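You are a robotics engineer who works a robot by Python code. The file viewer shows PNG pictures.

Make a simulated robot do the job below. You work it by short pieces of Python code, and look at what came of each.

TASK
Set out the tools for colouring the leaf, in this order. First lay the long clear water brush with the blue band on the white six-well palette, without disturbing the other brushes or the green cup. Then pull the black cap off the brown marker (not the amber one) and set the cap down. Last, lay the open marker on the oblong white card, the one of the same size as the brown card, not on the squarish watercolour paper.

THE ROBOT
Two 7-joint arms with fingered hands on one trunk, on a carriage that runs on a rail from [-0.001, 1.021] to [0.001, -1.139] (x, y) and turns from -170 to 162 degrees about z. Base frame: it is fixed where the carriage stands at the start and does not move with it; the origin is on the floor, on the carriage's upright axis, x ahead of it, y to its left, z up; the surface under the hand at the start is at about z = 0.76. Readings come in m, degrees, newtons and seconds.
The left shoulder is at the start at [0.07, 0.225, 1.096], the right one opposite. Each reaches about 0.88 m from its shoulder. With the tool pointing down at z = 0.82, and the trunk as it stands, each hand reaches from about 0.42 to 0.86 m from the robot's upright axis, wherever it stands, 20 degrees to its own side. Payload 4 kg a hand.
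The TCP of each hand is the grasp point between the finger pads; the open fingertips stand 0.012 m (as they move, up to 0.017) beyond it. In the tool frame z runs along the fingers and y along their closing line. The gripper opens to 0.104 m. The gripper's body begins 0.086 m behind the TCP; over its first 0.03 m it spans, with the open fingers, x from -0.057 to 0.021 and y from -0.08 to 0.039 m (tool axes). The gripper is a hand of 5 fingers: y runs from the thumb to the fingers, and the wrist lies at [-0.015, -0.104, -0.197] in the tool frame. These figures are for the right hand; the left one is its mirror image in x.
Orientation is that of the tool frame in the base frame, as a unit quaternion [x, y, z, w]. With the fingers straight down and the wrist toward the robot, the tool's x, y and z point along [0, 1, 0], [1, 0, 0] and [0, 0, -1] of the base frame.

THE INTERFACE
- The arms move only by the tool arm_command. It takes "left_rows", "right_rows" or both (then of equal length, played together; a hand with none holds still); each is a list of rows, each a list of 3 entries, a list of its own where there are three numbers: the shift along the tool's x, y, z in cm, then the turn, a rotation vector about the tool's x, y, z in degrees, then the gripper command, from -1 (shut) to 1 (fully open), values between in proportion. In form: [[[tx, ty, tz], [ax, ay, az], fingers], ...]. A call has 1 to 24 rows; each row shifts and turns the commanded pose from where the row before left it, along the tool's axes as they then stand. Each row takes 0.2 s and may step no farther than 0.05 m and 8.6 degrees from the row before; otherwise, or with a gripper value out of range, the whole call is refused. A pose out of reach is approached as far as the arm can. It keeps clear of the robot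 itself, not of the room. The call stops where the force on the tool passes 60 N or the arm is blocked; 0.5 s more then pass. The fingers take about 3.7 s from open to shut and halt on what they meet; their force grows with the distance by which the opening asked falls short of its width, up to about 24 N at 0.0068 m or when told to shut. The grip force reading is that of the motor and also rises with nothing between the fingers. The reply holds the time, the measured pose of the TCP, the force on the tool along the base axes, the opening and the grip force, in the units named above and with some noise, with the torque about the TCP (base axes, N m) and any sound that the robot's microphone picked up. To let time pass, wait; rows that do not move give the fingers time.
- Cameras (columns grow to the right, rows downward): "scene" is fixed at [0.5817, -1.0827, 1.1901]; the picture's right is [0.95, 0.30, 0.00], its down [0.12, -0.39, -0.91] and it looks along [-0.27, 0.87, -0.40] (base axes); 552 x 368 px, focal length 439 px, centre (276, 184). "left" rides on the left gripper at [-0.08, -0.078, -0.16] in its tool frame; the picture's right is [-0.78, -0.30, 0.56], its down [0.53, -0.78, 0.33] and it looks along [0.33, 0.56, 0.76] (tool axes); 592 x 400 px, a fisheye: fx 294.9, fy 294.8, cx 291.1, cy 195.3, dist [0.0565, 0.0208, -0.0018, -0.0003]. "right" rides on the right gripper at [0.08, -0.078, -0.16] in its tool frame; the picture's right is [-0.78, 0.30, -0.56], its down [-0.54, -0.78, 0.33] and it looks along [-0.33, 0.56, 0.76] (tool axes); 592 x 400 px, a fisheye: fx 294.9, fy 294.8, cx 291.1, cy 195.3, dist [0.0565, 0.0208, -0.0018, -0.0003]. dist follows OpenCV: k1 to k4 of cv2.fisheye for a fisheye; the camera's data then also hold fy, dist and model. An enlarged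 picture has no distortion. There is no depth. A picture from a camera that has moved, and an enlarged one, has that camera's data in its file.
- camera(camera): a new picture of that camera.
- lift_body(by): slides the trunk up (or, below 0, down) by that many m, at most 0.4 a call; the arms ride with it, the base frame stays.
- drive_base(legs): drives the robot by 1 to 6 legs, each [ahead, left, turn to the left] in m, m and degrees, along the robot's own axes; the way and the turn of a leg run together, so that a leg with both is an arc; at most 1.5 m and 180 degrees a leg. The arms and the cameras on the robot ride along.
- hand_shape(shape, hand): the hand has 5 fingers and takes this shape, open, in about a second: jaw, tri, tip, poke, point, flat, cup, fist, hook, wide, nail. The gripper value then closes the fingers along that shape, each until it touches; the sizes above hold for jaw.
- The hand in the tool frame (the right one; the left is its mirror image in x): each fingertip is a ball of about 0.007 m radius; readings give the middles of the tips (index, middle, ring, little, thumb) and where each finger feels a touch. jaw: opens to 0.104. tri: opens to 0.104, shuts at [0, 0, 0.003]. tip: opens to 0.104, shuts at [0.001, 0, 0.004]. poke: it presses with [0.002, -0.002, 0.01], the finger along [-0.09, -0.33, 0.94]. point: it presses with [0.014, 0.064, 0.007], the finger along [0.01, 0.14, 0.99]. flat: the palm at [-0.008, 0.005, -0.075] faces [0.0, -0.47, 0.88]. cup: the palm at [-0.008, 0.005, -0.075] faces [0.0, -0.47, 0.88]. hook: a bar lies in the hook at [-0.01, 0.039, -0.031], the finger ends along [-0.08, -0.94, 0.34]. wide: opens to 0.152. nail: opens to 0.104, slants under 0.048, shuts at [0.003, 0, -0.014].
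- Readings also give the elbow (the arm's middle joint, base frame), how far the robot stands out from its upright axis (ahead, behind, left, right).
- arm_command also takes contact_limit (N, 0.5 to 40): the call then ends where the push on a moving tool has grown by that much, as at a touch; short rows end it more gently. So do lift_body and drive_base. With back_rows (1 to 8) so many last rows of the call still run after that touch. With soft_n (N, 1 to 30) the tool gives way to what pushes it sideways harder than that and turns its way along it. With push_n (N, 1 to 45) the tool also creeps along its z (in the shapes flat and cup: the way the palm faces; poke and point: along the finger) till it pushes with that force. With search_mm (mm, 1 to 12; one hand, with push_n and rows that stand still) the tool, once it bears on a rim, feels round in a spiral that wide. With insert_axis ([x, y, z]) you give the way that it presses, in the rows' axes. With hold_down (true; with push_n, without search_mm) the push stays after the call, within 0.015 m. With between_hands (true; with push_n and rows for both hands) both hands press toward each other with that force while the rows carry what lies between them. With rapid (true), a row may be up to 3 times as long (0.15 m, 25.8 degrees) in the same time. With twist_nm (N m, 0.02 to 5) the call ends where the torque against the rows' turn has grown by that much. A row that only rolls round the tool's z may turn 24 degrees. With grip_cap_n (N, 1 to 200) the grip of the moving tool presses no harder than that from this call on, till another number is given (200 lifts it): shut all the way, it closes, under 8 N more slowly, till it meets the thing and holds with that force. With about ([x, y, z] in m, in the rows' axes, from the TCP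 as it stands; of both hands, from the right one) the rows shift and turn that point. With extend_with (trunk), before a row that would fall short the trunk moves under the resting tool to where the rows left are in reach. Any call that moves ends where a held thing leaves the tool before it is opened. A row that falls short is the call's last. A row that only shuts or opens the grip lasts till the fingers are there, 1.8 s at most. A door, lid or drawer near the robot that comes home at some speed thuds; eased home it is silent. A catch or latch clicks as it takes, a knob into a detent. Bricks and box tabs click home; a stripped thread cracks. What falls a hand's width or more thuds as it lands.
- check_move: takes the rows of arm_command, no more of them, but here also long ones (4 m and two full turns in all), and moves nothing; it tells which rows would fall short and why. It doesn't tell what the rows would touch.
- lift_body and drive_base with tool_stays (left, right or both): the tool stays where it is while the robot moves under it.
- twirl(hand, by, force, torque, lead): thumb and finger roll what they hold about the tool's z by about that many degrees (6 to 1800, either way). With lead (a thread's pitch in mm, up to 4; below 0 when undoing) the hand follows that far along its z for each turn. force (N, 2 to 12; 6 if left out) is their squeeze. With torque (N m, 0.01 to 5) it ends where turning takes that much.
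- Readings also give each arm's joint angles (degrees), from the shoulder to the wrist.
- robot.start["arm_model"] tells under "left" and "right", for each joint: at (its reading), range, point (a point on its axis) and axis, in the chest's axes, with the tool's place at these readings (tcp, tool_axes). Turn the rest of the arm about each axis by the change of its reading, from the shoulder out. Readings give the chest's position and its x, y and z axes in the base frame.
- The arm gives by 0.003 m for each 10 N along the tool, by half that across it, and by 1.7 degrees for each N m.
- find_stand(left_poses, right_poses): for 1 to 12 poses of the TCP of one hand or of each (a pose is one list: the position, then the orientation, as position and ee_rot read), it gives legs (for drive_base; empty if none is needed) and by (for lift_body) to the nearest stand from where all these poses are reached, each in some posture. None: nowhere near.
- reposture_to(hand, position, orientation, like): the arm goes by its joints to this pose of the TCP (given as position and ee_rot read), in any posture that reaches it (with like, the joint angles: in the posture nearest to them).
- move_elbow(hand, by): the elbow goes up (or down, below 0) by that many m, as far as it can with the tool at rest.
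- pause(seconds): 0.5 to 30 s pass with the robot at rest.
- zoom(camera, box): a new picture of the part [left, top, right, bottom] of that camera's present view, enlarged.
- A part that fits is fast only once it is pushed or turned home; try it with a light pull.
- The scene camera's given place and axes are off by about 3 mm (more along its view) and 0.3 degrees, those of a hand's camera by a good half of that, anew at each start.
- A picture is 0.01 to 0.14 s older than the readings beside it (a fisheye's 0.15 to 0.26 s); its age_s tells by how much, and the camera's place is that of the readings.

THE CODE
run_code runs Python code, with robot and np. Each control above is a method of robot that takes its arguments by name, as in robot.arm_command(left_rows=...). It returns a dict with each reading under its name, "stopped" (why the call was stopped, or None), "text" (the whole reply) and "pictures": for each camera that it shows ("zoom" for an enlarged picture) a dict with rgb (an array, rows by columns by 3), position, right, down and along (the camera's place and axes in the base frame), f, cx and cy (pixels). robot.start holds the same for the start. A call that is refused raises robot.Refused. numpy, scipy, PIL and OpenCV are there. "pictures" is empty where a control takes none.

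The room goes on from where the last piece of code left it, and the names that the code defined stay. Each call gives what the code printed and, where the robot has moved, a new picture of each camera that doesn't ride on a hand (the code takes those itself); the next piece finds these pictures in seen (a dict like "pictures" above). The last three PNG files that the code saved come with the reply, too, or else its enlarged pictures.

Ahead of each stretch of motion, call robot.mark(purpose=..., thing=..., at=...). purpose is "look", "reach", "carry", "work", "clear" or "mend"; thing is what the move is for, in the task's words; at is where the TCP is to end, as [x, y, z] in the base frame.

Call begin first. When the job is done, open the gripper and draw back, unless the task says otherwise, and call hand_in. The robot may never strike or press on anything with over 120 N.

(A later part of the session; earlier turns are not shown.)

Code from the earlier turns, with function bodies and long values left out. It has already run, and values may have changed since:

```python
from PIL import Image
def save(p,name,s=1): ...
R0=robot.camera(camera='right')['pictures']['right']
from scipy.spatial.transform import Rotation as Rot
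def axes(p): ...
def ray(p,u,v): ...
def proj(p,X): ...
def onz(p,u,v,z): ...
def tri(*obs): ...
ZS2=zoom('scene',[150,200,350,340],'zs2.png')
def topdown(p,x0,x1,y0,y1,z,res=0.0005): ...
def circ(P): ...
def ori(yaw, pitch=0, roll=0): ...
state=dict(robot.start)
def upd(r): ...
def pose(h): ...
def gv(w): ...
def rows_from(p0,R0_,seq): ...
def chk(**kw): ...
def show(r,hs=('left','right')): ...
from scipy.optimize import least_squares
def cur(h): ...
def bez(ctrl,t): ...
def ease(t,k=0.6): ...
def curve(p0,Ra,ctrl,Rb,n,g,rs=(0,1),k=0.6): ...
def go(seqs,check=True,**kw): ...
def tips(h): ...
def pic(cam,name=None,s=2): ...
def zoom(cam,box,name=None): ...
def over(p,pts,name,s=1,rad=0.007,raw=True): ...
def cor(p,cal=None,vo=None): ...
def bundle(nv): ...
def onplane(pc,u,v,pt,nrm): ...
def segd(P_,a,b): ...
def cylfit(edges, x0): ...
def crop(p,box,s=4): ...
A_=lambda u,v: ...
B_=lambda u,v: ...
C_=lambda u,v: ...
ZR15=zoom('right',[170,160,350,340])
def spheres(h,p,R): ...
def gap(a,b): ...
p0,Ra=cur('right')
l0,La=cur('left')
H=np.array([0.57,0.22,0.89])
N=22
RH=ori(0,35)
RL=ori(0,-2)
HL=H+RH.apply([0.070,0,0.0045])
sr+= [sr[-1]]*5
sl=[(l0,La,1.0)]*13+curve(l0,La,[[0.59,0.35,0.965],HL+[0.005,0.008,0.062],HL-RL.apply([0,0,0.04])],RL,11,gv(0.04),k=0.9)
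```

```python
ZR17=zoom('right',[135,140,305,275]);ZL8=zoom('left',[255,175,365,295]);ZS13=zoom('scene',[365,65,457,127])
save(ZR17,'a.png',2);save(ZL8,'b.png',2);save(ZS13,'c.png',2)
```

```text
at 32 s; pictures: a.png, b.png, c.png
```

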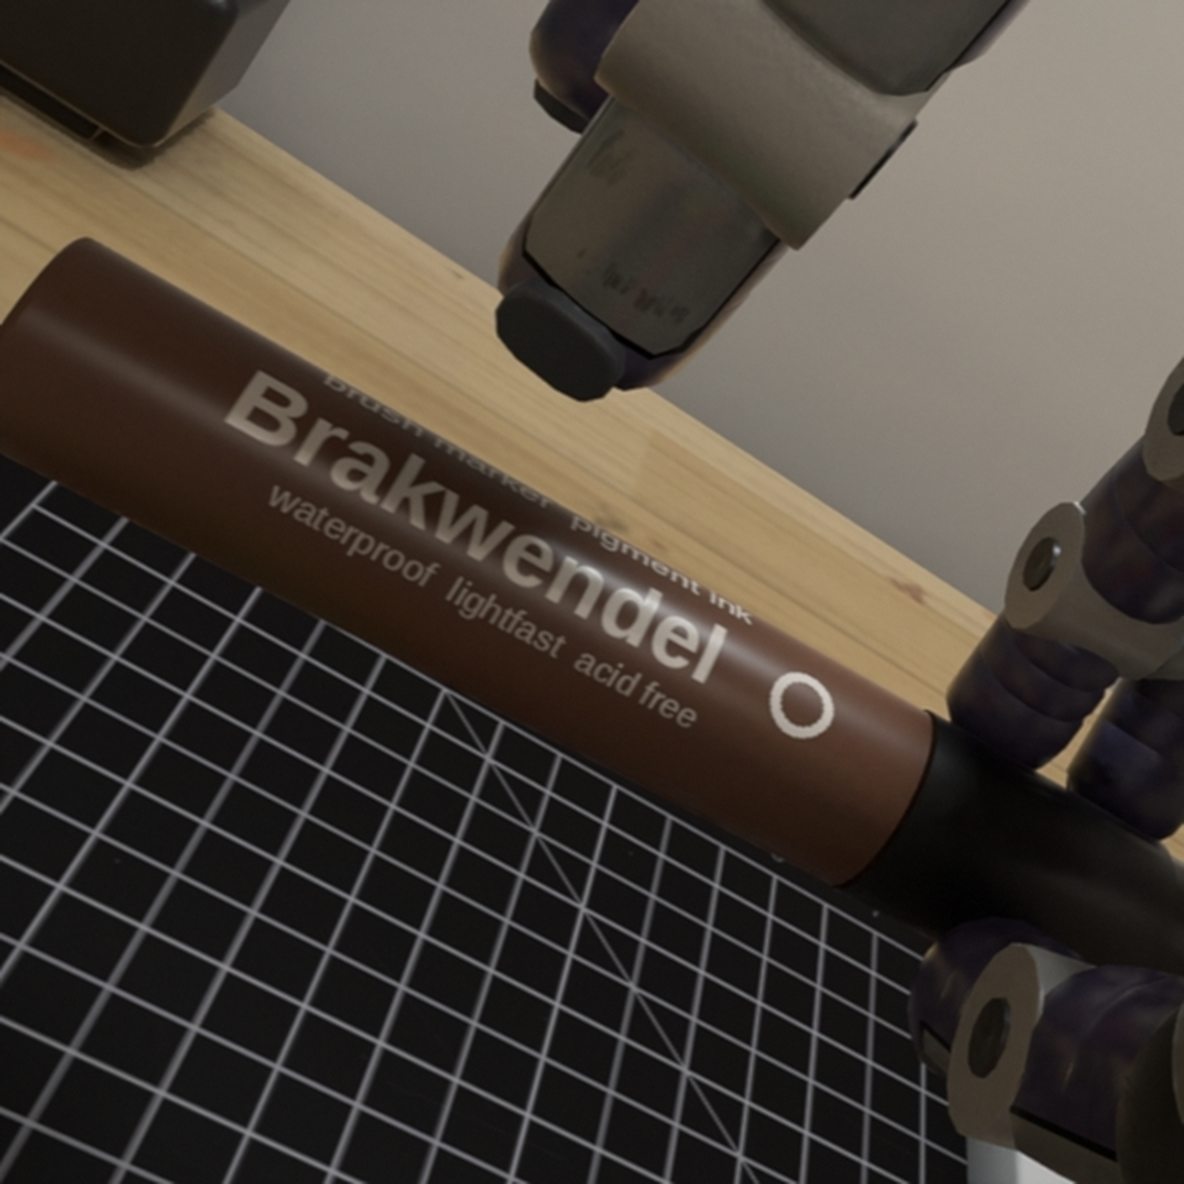

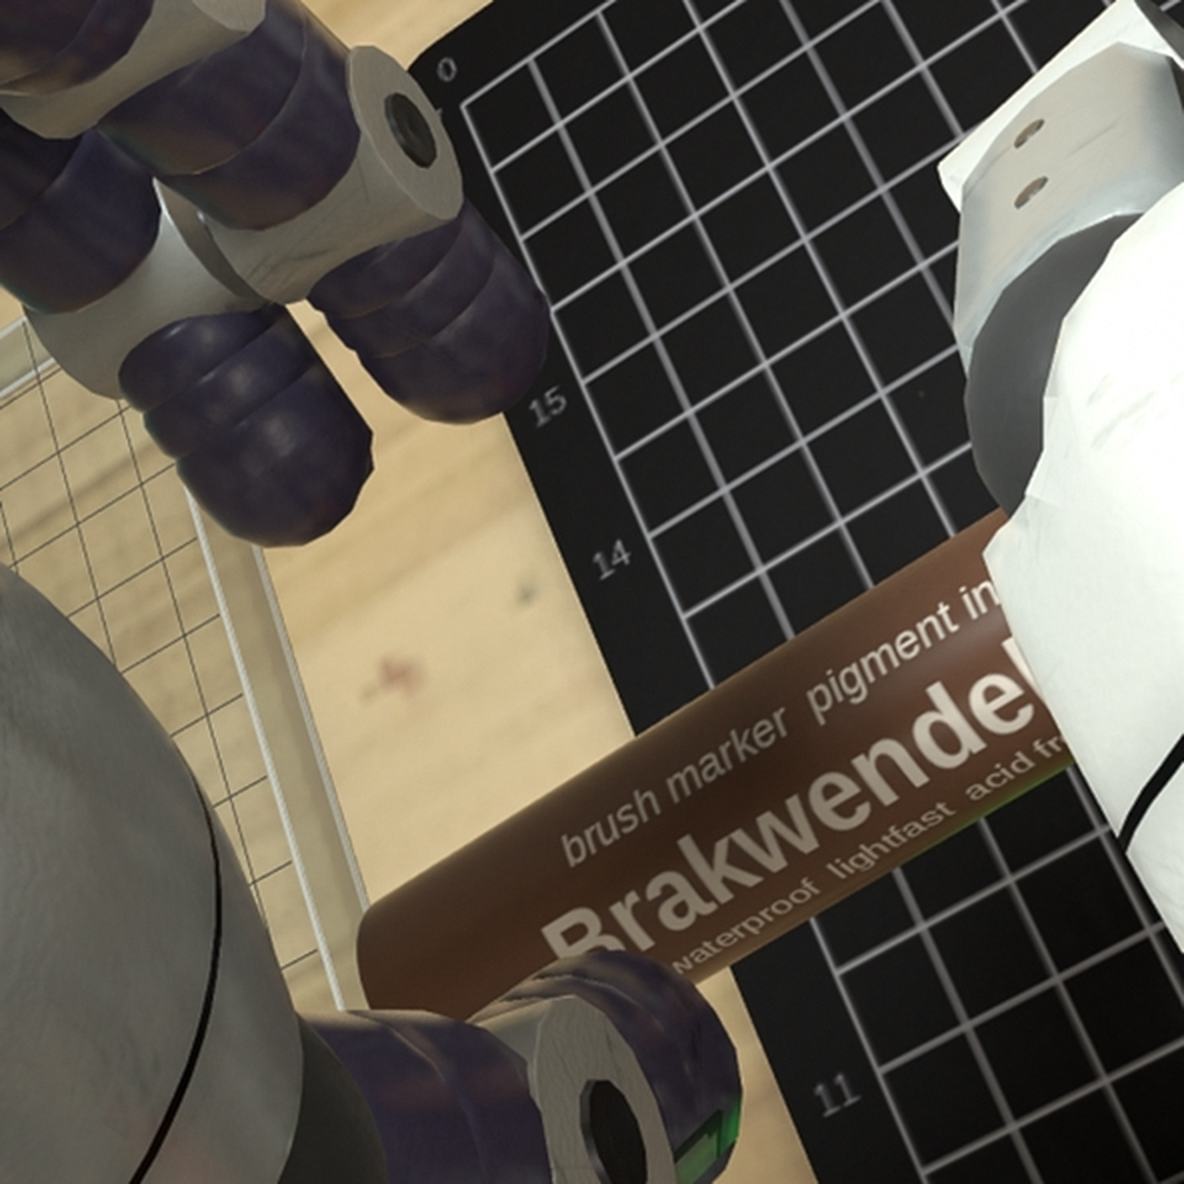

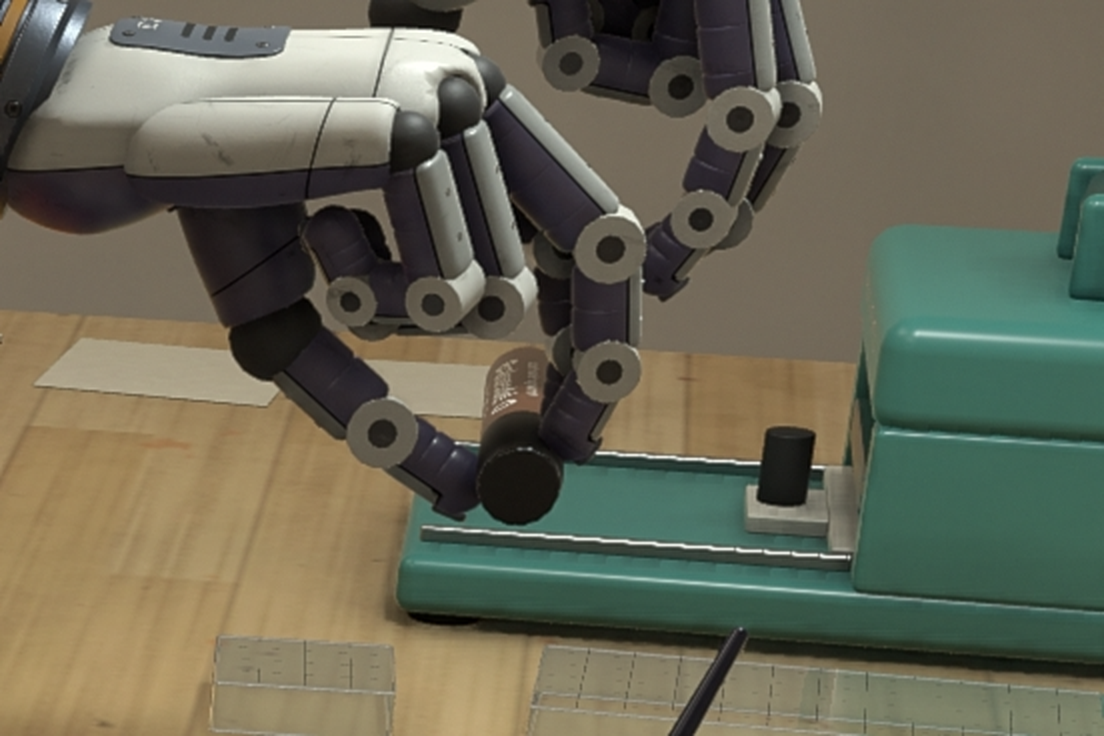

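```python
E3=[(ZR17,95/2,241/2),(ZR17,932/2,710/2),(ZR17,0,453/2),(ZR17,838/2,885/2),(ZL8,375/2,903/2),(ZL8,1000/2,510/2),(ZL8,700/2,984/2),(ZL8,1072/2,766/2)]
def f(v):
    a=np.array([v[0],0.29,v[1]]);dd=np.array([v[2],1,v[3]]);dd/=np.linalg.norm(dd);out=[]
    for p,u,w in E3:
        o,d=ray(cor(p),u,w);n=np.cross(d,dd);n/=np.linalg.norm(n);out.append(abs(np.dot(a-o,n))-0.0095)
    return out
s=least_squares(f,[0.572,0.886,0,0],x_scale=0.001);print(s.x,np.array(f(s.x)))
c=cor(ZS13)
print('cap end',onplane(c,260,242,[0,0.197,0],[0,1,0]),'rear',onplane(c,263,193,[0,0.327,0],[0,1,0]))
print('R mid tip',onplane(c,286,214,[0,0.211,0],[0,1,0]),tips('right')[1])
print('L idx tip',onplane(c,329,129,[0,0.280,0],[0,1,0]),tips('left')[0])
print('L tips in L cam',proj(cor(ZL8),tips('left')[[0,1,4]])*2,'seen ~ (458,332) (280,456) (640,1070)')
print('L tips in R cam',proj(cor(ZR17),tips('left')[[0,1,4]])*2)
print('joint',onplane(cor(ZR17),443,399,[0,0,s.x[1]],[0,0,1]))
```

```text
[ 0.5695  0.8868 -0.0097 -0.0487] [ 0.      0.0001  0.      0.0001  0.     -0.      0.     -0.    ]
cap end [0.5738 0.197  0.8863] rear [0.5716 0.327  0.8811]
R mid tip [0.5841 0.211  0.8972] [0.583  0.2123 0.8944]
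L idx tip [0.5996 0.28   0.9251] [0.5999 0.2801 0.9215]
L tips in L cam [[ 439.6049  360.1777]
 [ 252.9651  491.0098]
 [ 588.4773 1119.7538]] seen ~ (458,332) (280,456) (640,1070)
L tips in R cam [[754.0196 207.1651]
 [602.2521  89.6747]
 [599.2996 340.5511]]
joint [0.5741 0.2372 0.8868]
at 32 s; pictures: none, as the robot has not moved
```

```python
l0,La=cur('left')
RL=Rot.from_euler('x',-2.5,degrees=True)*ori(0.3,-2)
GL=np.array([0.572,0.289,0.882])-RL.apply([0,-0.0005,0.0042])+[0.0018,0.0013,-0.0003]
print(GL,gap((GL,RL),cur('right')))
robot.mark(purpose='reach',thing='brown marker',at=[float(v) for v in GL])
r=go({'left':curve(l0,La,[GL],RL,8,gv(0.032),rs=(0,0.7))},contact_limit=3)
ZR18=zoom('right',[135,140,335,305],'a.png');ZL9=zoom('left',[225,160,385,330],'b.png');ZS14=zoom('scene',[365,65,457,127]);save(ZS14,'c.png',2)
print(tips('left'))
```

```text
[0.5744 0.2905 0.8859] (0.033, (7, 4))
left err mm [-1.1463 -0.8857 -0.1759] deg 0.29
stopped: None t 34.4
  left position [0.5733, 0.2896, 0.8857]
  left ee_rot [0.706, 0.707, -0.026, 0.004]
  left contact_force [0.0, 0.0, 0.1]
  left moment [-0.03, -0.01, -0.02]
  left gripper_width 0.0313
  left gripper_force 0.0
  left fingertips [[-0.0091, 0.0235, 0.0042], [0.0093, 0.0231, 0.0044], [0.0251, -0.0076, -0.0549], [0.0375, -0.0087, -0.0623], [-0.0004, -0.0241, 0.0031]]
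  left joint angles [61.0, 20.6, -55.8, 104.4, 34.3, -99.6, 60.3]
  left elbow [0.3595, 0.5776, 0.948]
 * right_touch [[0.0077, 0.0082, 0.0049], [-0.0081, 0.0091, 0.0043], None, None, [0.0008, -0.0106, 0.0033]]
 * left joints allow a turn about the tool's z of [210.0, -140.0]
[[0.5967 0.2803 0.8812]
 [0.5962 0.2987 0.8802]
 [0.5674 0.317  0.9397]
 [0.5665 0.3297 0.9466]
 [0.5491 0.2891 0.8834]]
at 34 s; pictures: scene, a.png, b.png, c.png
```

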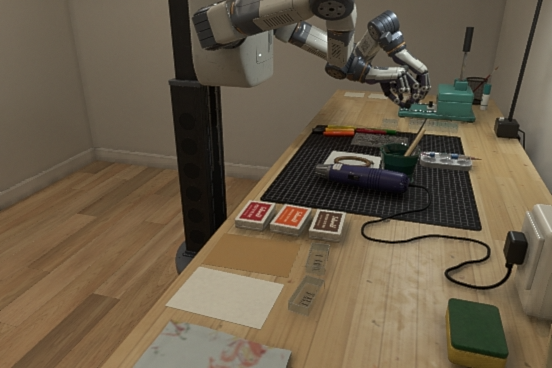

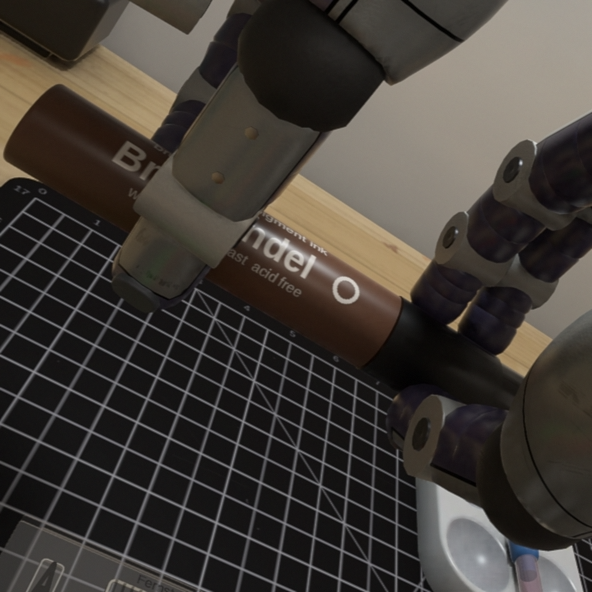

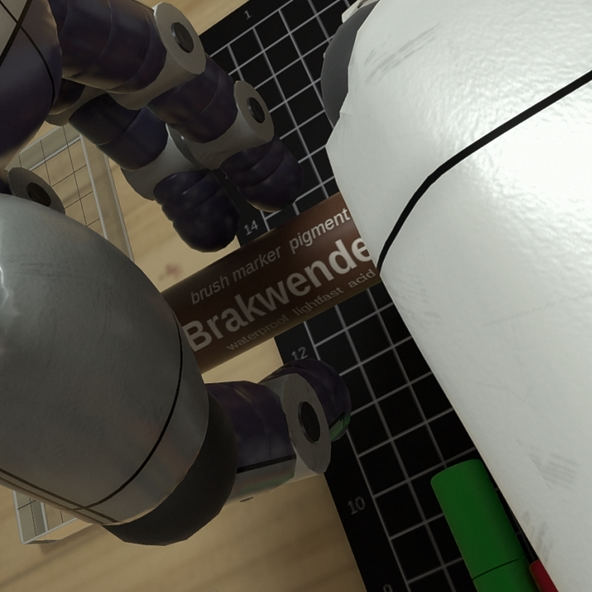

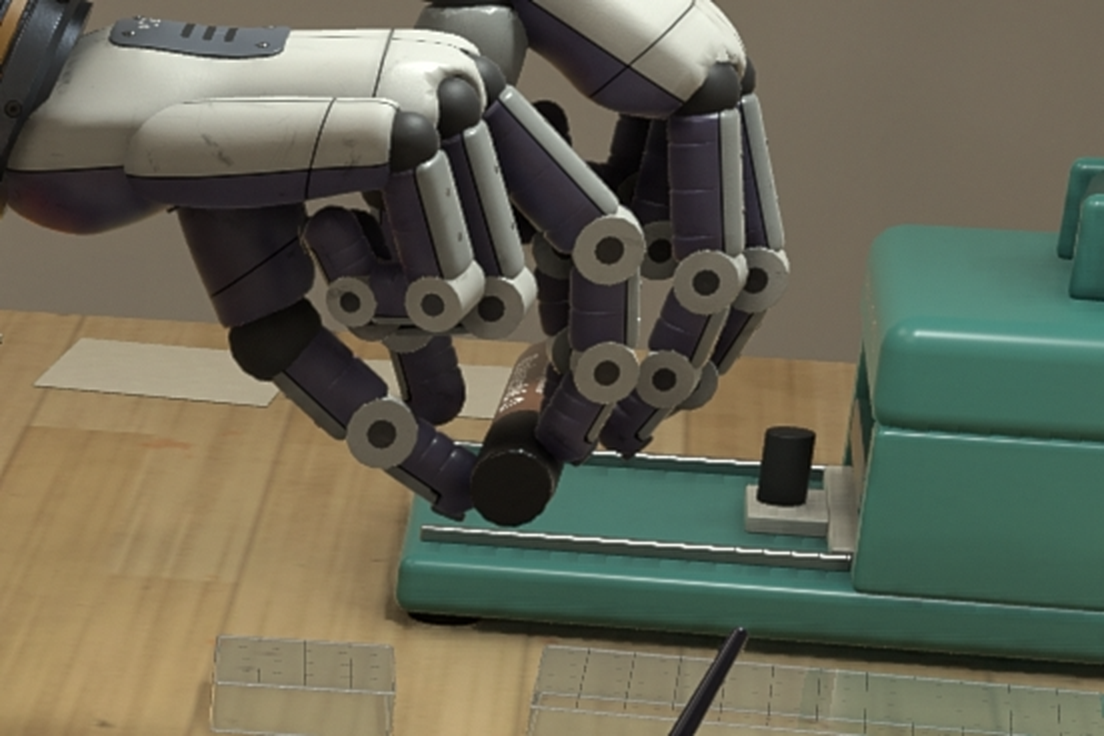

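```python
print(state['right_fingertips'],state['right_gripper_width'],state['right_gripper_force'],state['right_position'])
E3=[(ZR18,62,85),(ZR18,401,297),(ZR18,8,161),(ZR18,362,369),(ZL9,163,292),(ZL9,338,193),(ZL9,202,374),(ZL9,381,274)]
s2=least_squares(f,[0.572,0.886,0,0],x_scale=0.001);print(s2.x,s2.x-s.x,np.array(f(s2.x)))
c=cor(ZS14)
print('cap end',onplane(c,256,243.5,[0,0.197,0],[0,1,0]))
print('L idx tip',onplane(c,310,210,[0,0.280,0],[0,1,0]),'thumb',onplane(c,218,198,[0,0.289,0],[0,1,0]))
def f2(v,E):
    a=np.array([v[0],0.29,v[1]]);dd=np.array([v[2],1,v[3]]);dd/=np.linalg.norm(dd);out=[]
    for p,u,w in E:
        o,d=ray(cor(p),u,w);n=np.cross(d,dd);n/=np.linalg.norm(n);out.append(abs(np.dot(a-o,n))-0.0095)
    return np.array(out)
print(f2(s2.x,[(ZS14,258,181),(ZS14,248,208)]))
Image.fromarray(crop(ZS14,(190,150,350,280),7)).save('c.png')
```

```text
[[0.0078, 0.0141, 0.0029], [-0.0086, 0.0129, 0.0023], [-0.0243, -0.004, -0.0651], [-0.0366, -0.0063, -0.0707], [0.0011, -0.0165, 0.0032]] 0.016 11.8 [0.5699, 0.2191, 0.8893]
[ 0.5735  0.8875  0.0245 -0.0137] [0.004  0.0008 0.0342 0.0351] [-0.0002  0.0001 -0.0002 -0.     -0.0001 -0.0007 -0.0001 -0.0006]
cap end [0.572  0.197  0.8854]
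L idx tip [0.5955 0.28   0.8843] thumb [0.5502 0.289  0.8855]
[-0.0035 -0.0026]
at 34 s; pictures: c.png
```

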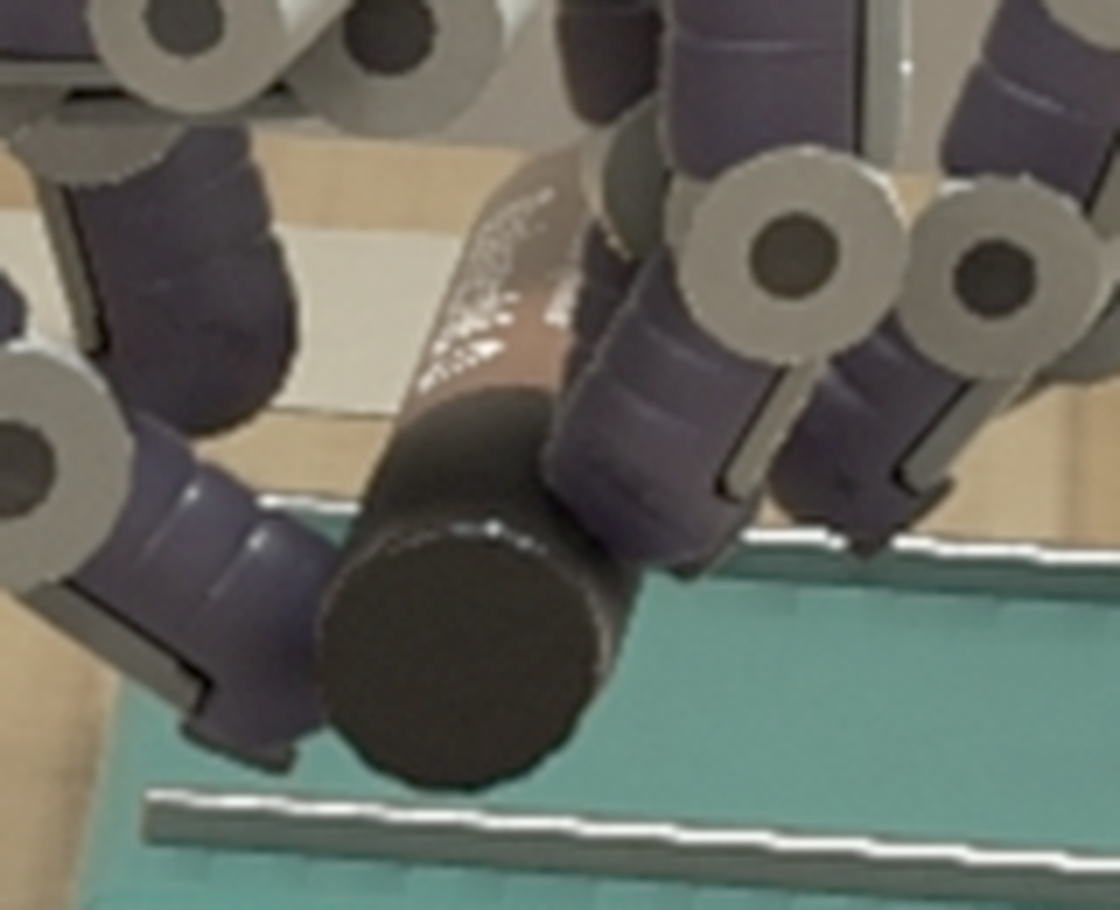

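```python
l0,La=cur('left')
q=l0+[0.002,0,0]
r=go({'left':[(q,La,-1),(q,La,-1)]},check=False,grip_cap_n=20)
show(r,['right'])
ZR19=zoom('right',[135,140,335,305],'a.png');ZL10=zoom('left',[225,160,385,330],'b.png');ZS15=zoom('scene',[365,65,457,127]);save(ZS15,'c.png',2)
```

```text
left err mm [-1.0463 -1.8857  1.2241] deg 0.29
stopped: None t 35.3
  left position [0.5754, 0.2886, 0.8871]
  left ee_rot [0.706, 0.707, -0.026, 0.004]
  left contact_force [0.4, 0.4, 0.6]
  left moment [0.03, 0.02, 0.02]
  left gripper_width 0.013
  left gripper_force 13.9
  left fingertips [[-0.0096, 0.0132, 0.0053], [0.009, 0.0131, 0.0046], [0.0251, -0.0076, -0.0549], [0.0375, -0.0087, -0.0623], [0.0005, -0.0193, 0.0026]]
  left joint angles [61.3, 20.5, -55.8, 103.9, 34.4, -99.5, 60.1]
  left elbow [0.3588, 0.5778, 0.9501]
 * left_touch [[-0.0089, 0.007, 0.005], [0.0092, 0.0075, 0.0041], None, None, [0.0004, -0.0115, 0.0032]]
 * right_touch [[0.0083, 0.0093, 0.0054], [-0.009, 0.0089, 0.0049], None, None, [-0.0004, -0.0109, 0.0046]]
 * left joints allow a turn about the tool's z of [210.0, -130.0]
stopped: None t 35.3
  right position [0.5698, 0.219, 0.8892]
  right ee_rot [0.673, 0.677, 0.211, 0.211]
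  right contact_force [0.3, -1.3, 0.5]
  right moment [-0.01, 0.0, 0.0]
  right gripper_width 0.0151
  right gripper_force 11.8
  right fingertips [[0.008, 0.0129, 0.0024], [-0.0084, 0.0146, 0.0042], [-0.0243, -0.004, -0.0651], [-0.0366, -0.0063, -0.0707], [0.0, -0.0166, 0.0036]]
  right joint angles [107.7, 15.7, -128.0, 119.9, 18.9, -85.6, 127.3]
  right elbow [0.3878, -0.0523, 1.1861]
 * left_touch [[-0.0089, 0.007, 0.005], [0.0092, 0.0075, 0.0041], None, None, [0.0004, -0.0115, 0.0032]]
 * right_touch [[0.0083, 0.0093, 0.0054], [-0.009, 0.0089, 0.0049], None, None, [-0.0004, -0.0109, 0.0046]]
 * left joints allow a turn about the tool's z of [210.0, -130.0]
at 35 s; pictures: scene, a.png, b.png, c.png
```

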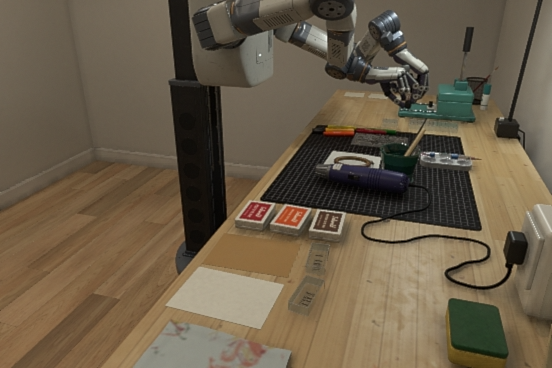

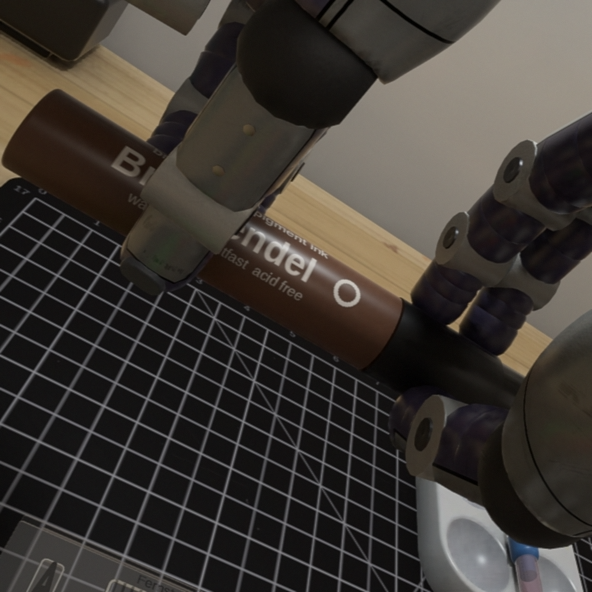

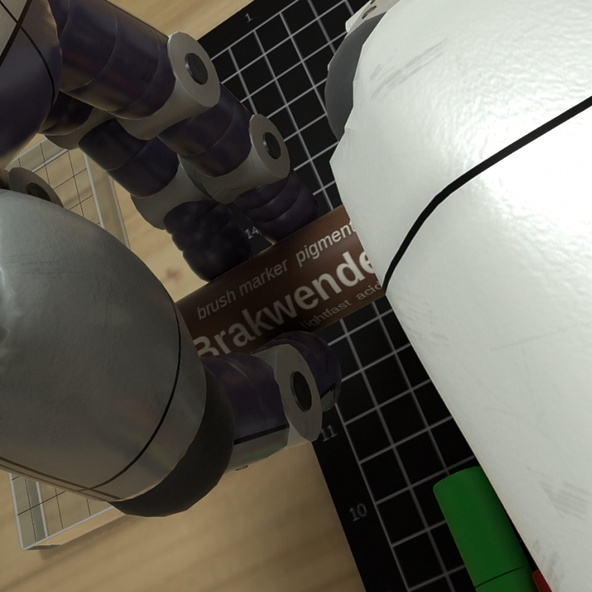

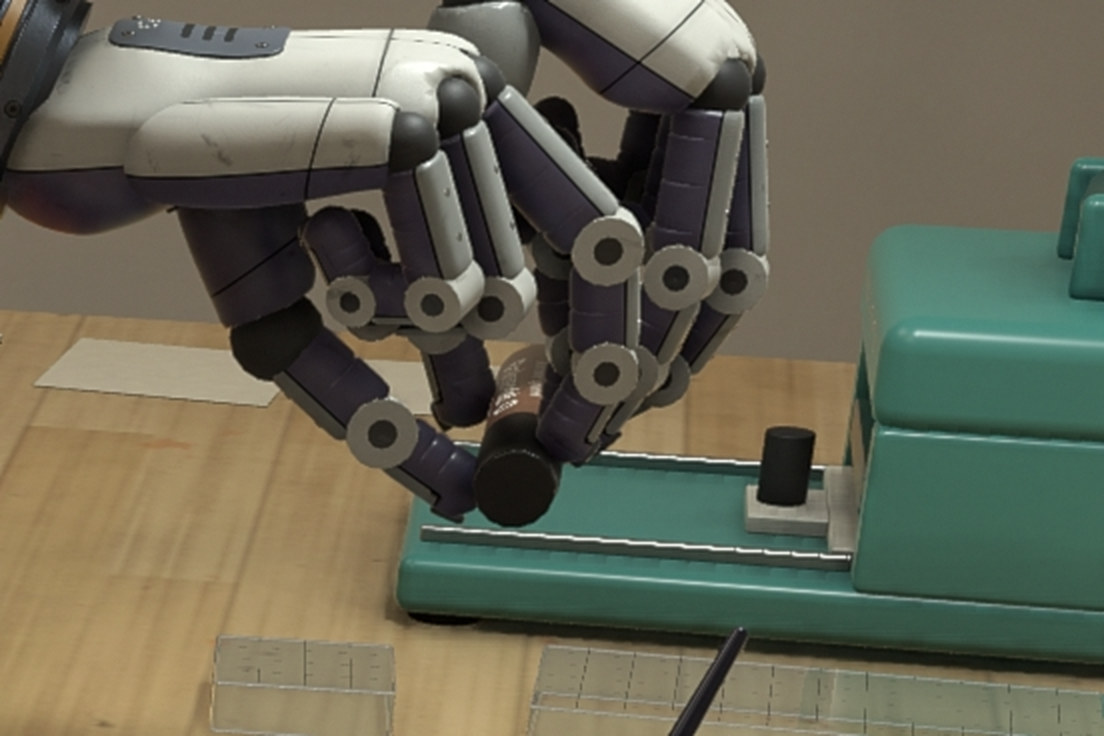

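```python
p0,Ra=cur('right');l0,La=cur('left')
AX=np.array([-0.02,-1,0.025]);AX/=np.linalg.norm(AX)
robot.mark(purpose='work',thing='black cap of the brown marker',at=[float(v) for v in p0+AX*0.055])
ds=np.cumsum([0,.001,.002,.002,.002,.0025,.0025])
r=go({'right':[(p0+AX*d,Ra,-1) for d in ds],'left':[(l0,La,-1)]*len(ds)},grip_cap_n=20)
print([l for l in r['text'].split('\n') if 'sound' in l or 'heard' in l])
ZR19=zoom('right',[135,140,335,305],'a.png');ZL10=zoom('left',[225,160,385,330],'b.png')
```

```text
right err mm [-0.4601 -0.8061  0.7002] deg 0.26
left err mm [-0.2463 -2.5857 -0.9759] deg 0.12
stopped: None t 37.2
  right position [0.5693, 0.2072, 0.891]
  right ee_rot [0.673, 0.676, 0.212, 0.212]
  right contact_force [0.7, 0.1, -0.4]
  right moment [-0.01, -0.03, 0.03]
  right gripper_width 0.0123
  right gripper_force 20.5
  right fingertips [[0.0091, 0.013, 0.0041], [-0.0088, 0.0133, 0.0047], [-0.0243, -0.004, -0.0651], [-0.0366, -0.0063, -0.0707], [-0.0005, -0.0153, 0.0028]]
  right joint angles [106.7, 18.6, -127.5, 121.1, 16.9, -85.5, 125.6]
  right elbow [0.3861, -0.0711, 1.18]
  left position [0.5762, 0.2879, 0.8849]
  left ee_rot [0.705, 0.709, -0.027, 0.003]
  left contact_force [-0.9, 0.0, -0.2]
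  left moment [-0.05, 0.02, -0.01]
  left gripper_width 0.0129
  left gripper_force 19.9
  left fingertips [[-0.0076, 0.0129, 0.004], [0.0084, 0.013, 0.0036], [0.025, -0.0055, -0.066], [0.0369, -0.006, -0.0714], [-0.0003, -0.0165, 0.0025]]
  left joint angles [61.0, 20.5, -55.7, 104.0, 34.2, -99.4, 60.3]
  left elbow [0.3603, 0.5783, 0.9497]
 * left_touch [[-0.0082, 0.0084, 0.0048], [0.0095, 0.0074, 0.0037], None, None, [0.0002, -0.0105, 0.0032]]
 * right_touch [[0.009, 0.0088, 0.0055], [-0.0086, 0.0086, 0.0051], None, None, [0.0005, -0.0093, 0.0045]]
 * left joints allow a turn about the tool's z of [210.0, -130.0]
 * right joints allow a turn about the tool's z of [70.0, -190.0]
 * heard pop
['heard: pop']
at 37 s; pictures: scene, a.png, b.png
```

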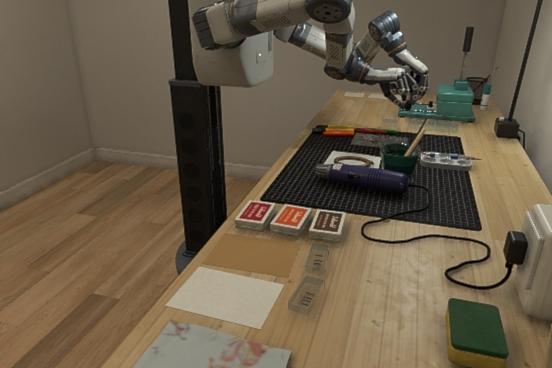

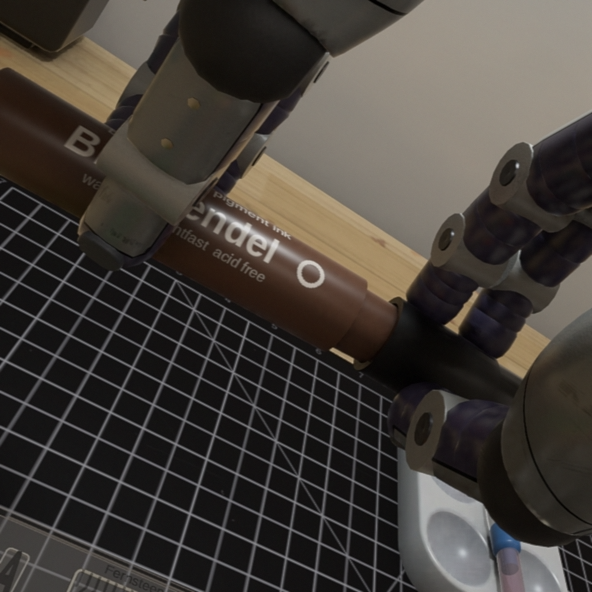

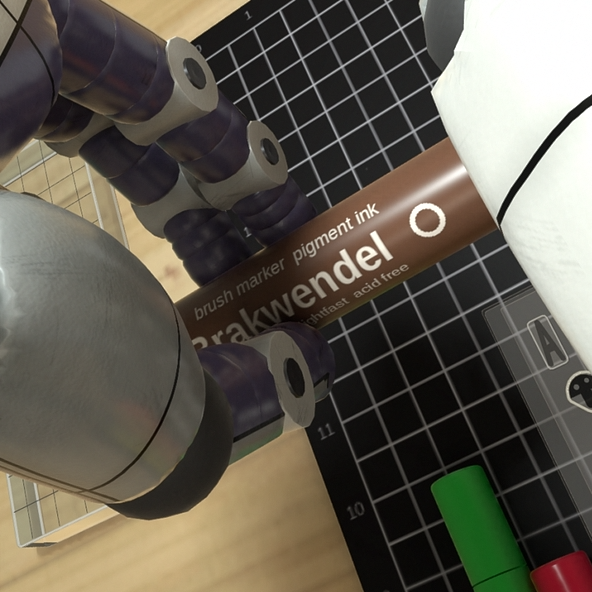

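```python
p0,Ra=cur('right');l0,La=cur('left')
ds=np.cumsum([.004,.007,.009,.010,.011])
s1=[(p0+AX*d,Ra,-1) for d in ds]
CP=np.array([0.465,0.127,0.792]);RC=ori(0,2)
q=s1[-1][0]
s2_=curve(q,Ra,[q+AX*0.05,[0.48,0.122,0.87],CP],RC,14,-1,rs=(0.15,0.95),k=0.45)
print([gap((l0,La),b)[0] for b in s1+s2_])
t=robot.check_move(right_rows=rows_from(p0,Ra,s1+s2_+[(CP-[0,0,0.015],RC,-1)]))['text'];print(t)
assert 'every row' in t and min(gap((l0,La),b)[0] for b in s1+s2_)>0.025
r=go({'right':s1})
ZL11=zoom('left',[250,110,460,330],'b.png');ZR20=zoom('right',[120,120,340,320],'a.png')
```

```text
[0.036, 0.037, 0.04, 0.044, 0.049, 0.053, 0.057, 0.061, 0.065, 0.07, 0.073, 0.077, 0.081, 0.085, 0.089, 0.092, 0.096, 0.099, 0.104]
every row is in reach
right fingertips at the last pose, as now bent (base frame): [[0.478, 0.135, 0.774], [0.478, 0.117, 0.774], [0.459, 0.101, 0.842], [0.457, 0.089, 0.848], [0.45, 0.126, 0.774]]
right err mm [-0.2405 -1.0271  1.0757] deg 0.31
stopped: None t 38.6
  right position [0.5687, 0.166, 0.8924]
  right ee_rot [0.673, 0.676, 0.212, 0.211]
  right contact_force [0.1, 0.0, -0.8]
  right moment [0.02, 0.02, 0.0]
  right gripper_width 0.0123
  right gripper_force 20.1
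  right fingertips [[0.0091, 0.013, 0.0041], [-0.0088, 0.0133, 0.0047], [-0.0243, -0.004, -0.0651], [-0.0366, -0.0063, -0.0707], [-0.0005, -0.0153, 0.0028]]
  right joint angles [104.7, 28.3, -126.2, 125.0, 11.6, -83.9, 120.7]
  right elbow [0.3689, -0.1217, 1.1598]
 * left_touch [[-0.0077, 0.0081, 0.0038], [0.0101, 0.0084, 0.0049], None, None, [0.0013, -0.012, 0.003]]
 * right_touch [[0.0088, 0.0085, 0.0055], [-0.0089, 0.0082, 0.0051], None, None, [0.0001, -0.0099, 0.004]]
 * right joints allow a turn about the tool's z of [70.0, -80.0]
at 39 s; pictures: scene, b.png, a.png
```

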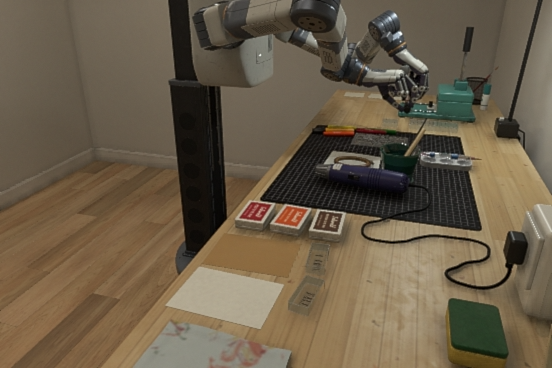

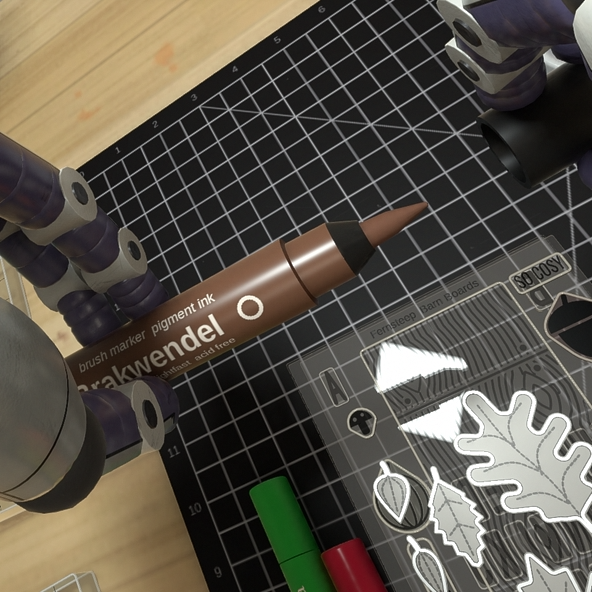

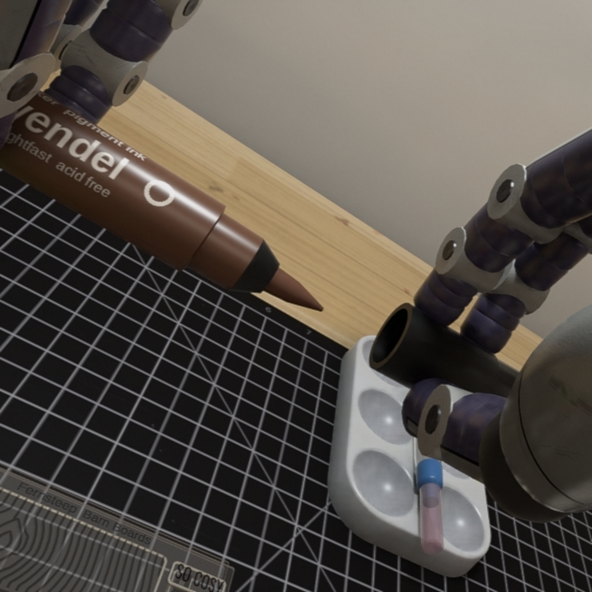

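```python
nib,e=tri((cor(ZL11),427,205),(cor(ZR20),324,309));pl,Rl=pose('left');print('nib in left tool',Rl.inv().apply(nib-pl),e)
robot.mark(purpose='carry',thing='black cap of the brown marker',at=[0.465,0.127,0.779])
r=go({'right':s2_},grip_cap_n=8)
p0,Ra=cur('right')
dz=np.cumsum([.003,.003,.002,.002,.001,.001,.0008,.0008,.0007,.0007,.0007,.0007,.0007])
r=go({'right':[(p0-[0,0,d],Ra,-1) for d in dz]},contact_limit=1.5)
ZR21=zoom('right',[170,160,350,340]);save(ZR21,'a.png',2);ZS16=zoom('scene',[320,110,412,172]);save(ZS16,'c.png',2)
```

```text
nib in left tool [-0.0852 -0.0076  0.0027] [0.0014, 0.0014]
right err mm [0.1 0.2 1.6] deg 0.29
stopped: None t 41.9
  right position [0.4651, 0.1272, 0.7936]
  right ee_rot [0.706, 0.708, 0.011, 0.014]
  right contact_force [0.3, 0.1, -0.5]
  right moment [-0.01, 0.01, 0.01]
  right gripper_width 0.0141
  right gripper_force 8.5
  right fingertips [[0.0072, 0.013, 0.0041], [-0.0088, 0.0133, 0.0047], [-0.0243, -0.004, -0.0651], [-0.0366, -0.0063, -0.0707], [-0.0005, -0.0158, 0.0031]]
  right joint angles [101.0, 37.6, -125.4, 129.9, 36.0, -70.5, 109.5]
  right elbow [0.3445, -0.1714, 1.1371]
 * left_touch [[-0.0081, 0.0074, 0.0044], [0.0101, 0.0078, 0.0033], None, None, [0.0011, -0.011, 0.0034]]
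 * right_touch [[0.0079, 0.0078, 0.0049], [-0.0091, 0.0088, 0.0047], None, None, [-0.0006, -0.0113, 0.0047]]
 * right joints allow a turn about the tool's z of [80.0, -60.0]
right err mm [-0.2 -0.5  5.6] deg 0.29
stopped: stopped in row 9 (right hand): the force on the tool changed by as much as was asked; the commanded pose now lies on the row's line, as far along as the tool got t 44.1
  right position [0.4648, 0.1265, 0.7805]
  right ee_rot [0.706, 0.708, 0.011, 0.014]
  right contact_force [0.6, -1.0, 0.6]
  right moment [0.03, -0.02, 0.0]
  right gripper_width 0.0142
  right gripper_force 7.5
  right fingertips [[0.0079, 0.0135, 0.0029], [-0.0088, 0.0133, 0.0047], [-0.0243, -0.004, -0.0651], [-0.0366, -0.0063, -0.0707], [-0.0005, -0.0158, 0.0031]]
  right joint angles [99.0, 37.5, -125.8, 129.0, 33.9, -70.4, 110.0]
  right elbow [0.3486, -0.1706, 1.1267]
 * left_touch [[-0.008, 0.0071, 0.0053], [0.0099, 0.0078, 0.0039], None, None, [-0.0003, -0.0125, 0.0043]]
 * right_touch [[0.0078, 0.0082, 0.0054], [-0.0085, 0.0092, 0.0044], None, None, [0.0007, -0.011, 0.0051]]
 * right joints allow a turn about the tool's z of [80.0, -60.0]
 * stopped in row 9 (right hand) the force on the tool changed by as much as was asked; the commanded pose now lies on the row's line, as far along as the tool got
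at 44 s; pictures: scene, a.png, c.png
```

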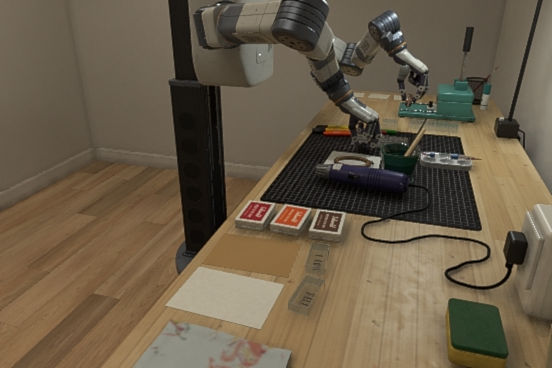

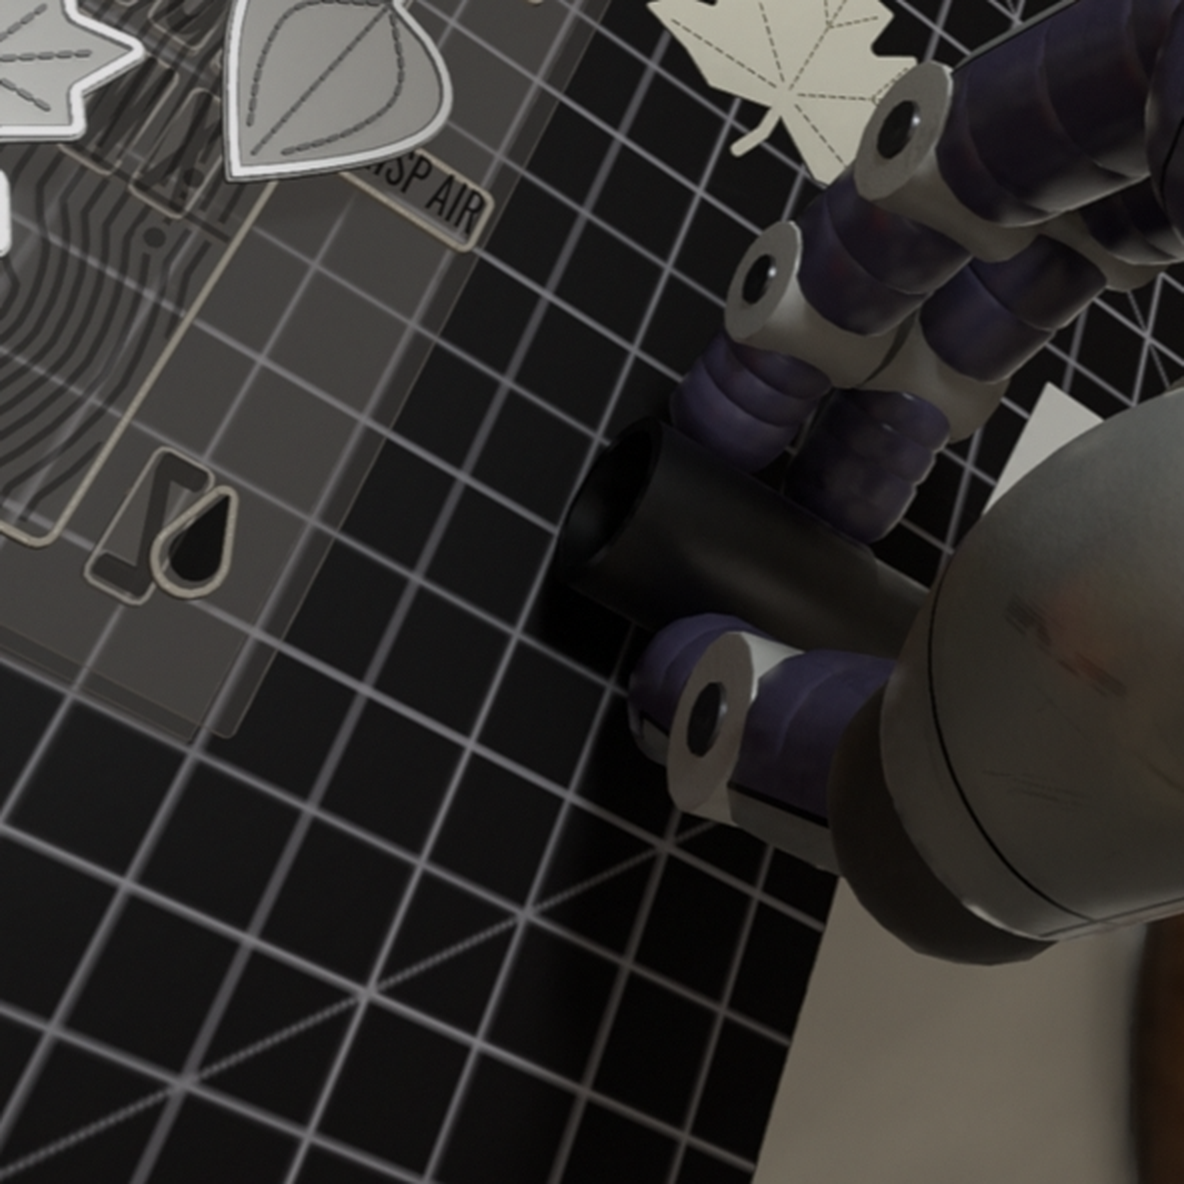

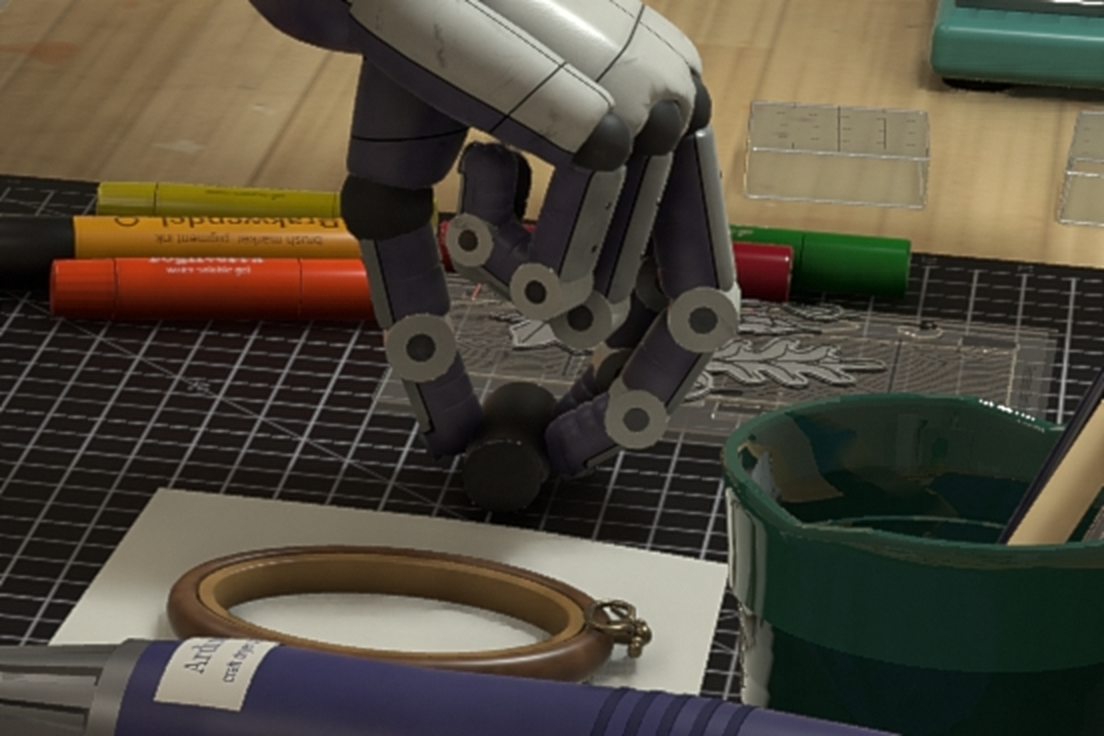

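```python
p0,Ra=cur('right')
robot.mark(purpose='clear',thing='black cap of the brown marker',at=[0.44,-0.04,0.95])
r=go({'right':[(p0,Ra,gv(w)) for w in (0.022,0.026,0.032)]},check=False)
ZS16=zoom('scene',[320,110,412,172]);save(ZS16,'c.png',2)
CC=np.array([onz(cor(ZS2),u,v,0.762) for u,v in [(142,175),(365,223),(303,340),(53,277)]]);print(CC,CC.mean(0))
print([tri((cor(ZS2),*a),(cor(R0),*b)) for a,b in [((365,223),(325.5,355)),((303,340),(365,370))]])
for yc in (-0.40,-0.5,-0.6):
    o=np.array([0,0.248-yc,0]);print(yc)
    chk(left=[([0.44,0.29,0.92],ori(-90),-1),([0.37,-0.58,0.85]+o,ori(-92),-1),([0.37,-0.58,0.775]+o,ori(-92),-1)],right=[([0.44,-0.05,0.95],ori(0),0)]*3)
```

```text
right err mm [ 0.1  0.  -0.2] deg 0.0
stopped: None t 46.3
  right position [0.4649, 0.1265, 0.7803]
  right ee_rot [0.706, 0.708, 0.011, 0.014]
  right contact_force [-0.8, 1.0, 0.5]
  right moment [0.0, 0.02, 0.0]
  right gripper_width 0.0296
  right gripper_force 0.1
  right fingertips [[0.0085, 0.0233, 0.0042], [-0.0086, 0.0231, 0.0044], [-0.0248, -0.007, -0.0559], [-0.0356, -0.0074, -0.0618], [-0.0002, -0.0243, 0.0031]]
  right joint angles [99.0, 37.5, -125.8, 129.0, 33.8, -70.4, 110.0]
  right elbow [0.3486, -0.1706, 1.1267]
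 * left_mean force [-0.03, -0.02, -0.05]
 * left_touch [[-0.008, 0.0083, 0.0049], [0.0105, 0.0076, 0.005], None, None, [-0.0001, -0.0117, 0.0038]]
 * right_mean force [0.13, -0.02, 0.25]
 * right joints allow a turn about the tool's z of [80.0, -60.0]
[[ 0.2705 -0.5294  0.762 ]
 [ 0.4218 -0.5356  0.762 ]
 [ 0.4186 -0.6405  0.762 ]
 [ 0.2671 -0.6345  0.762 ]] [ 0.3445 -0.585   0.762 ]
[(array([ 0.4243, -0.5361,  0.7627]), [0.0023, 0.0023]), (array([ 0.4219, -0.6401,  0.7619]), [0.0033, 0.0033])]
-0.4
every row is in reach
left fingertips at the last pose, as now bent (base frame): [[0.36, 0.057, 0.77], [0.378, 0.055, 0.771], [0.395, 0.072, 0.841], [0.407, 0.073, 0.846], [0.37, 0.085, 0.772]]
right fingertips at the last pose, as now bent (base frame): [[0.464, -0.042, 0.946], [0.464, -0.059, 0.946], [0.434, -0.076, 1.006], [0.433, -0.087, 1.012], [0.417, -0.051, 0.947]]
-0.5
every row is in reach
left fingertips at the last pose, as now bent (base frame): [[0.36, 0.157, 0.77], [0.378, 0.155, 0.771], [0.395, 0.172, 0.841], [0.407, 0.173, 0.846], [0.37, 0.185, 0.772]]
right fingertips at the last pose, as now bent (base frame): [[0.464, -0.042, 0.946], [0.464, -0.059, 0.946], [0.434, -0.076, 1.006], [0.433, -0.087, 1.012], [0.417, -0.051, 0.947]]
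-0.6
every row is in reach
left fingertips at the last pose, as now bent (base frame): [[0.361, 0.257, 0.77], [0.379, 0.255, 0.771], [0.395, 0.272, 0.841], [0.407, 0.273, 0.846], [0.371, 0.285, 0.772]]
right fingertips at the last pose, as now bent (base frame): [[0.464, -0.042, 0.946], [0.464, -0.059, 0.946], [0.434, -0.076, 1.006], [0.433, -0.087, 1.012], [0.417, -0.051, 0.947]]
at 46 s; pictures: scene, c.png
```

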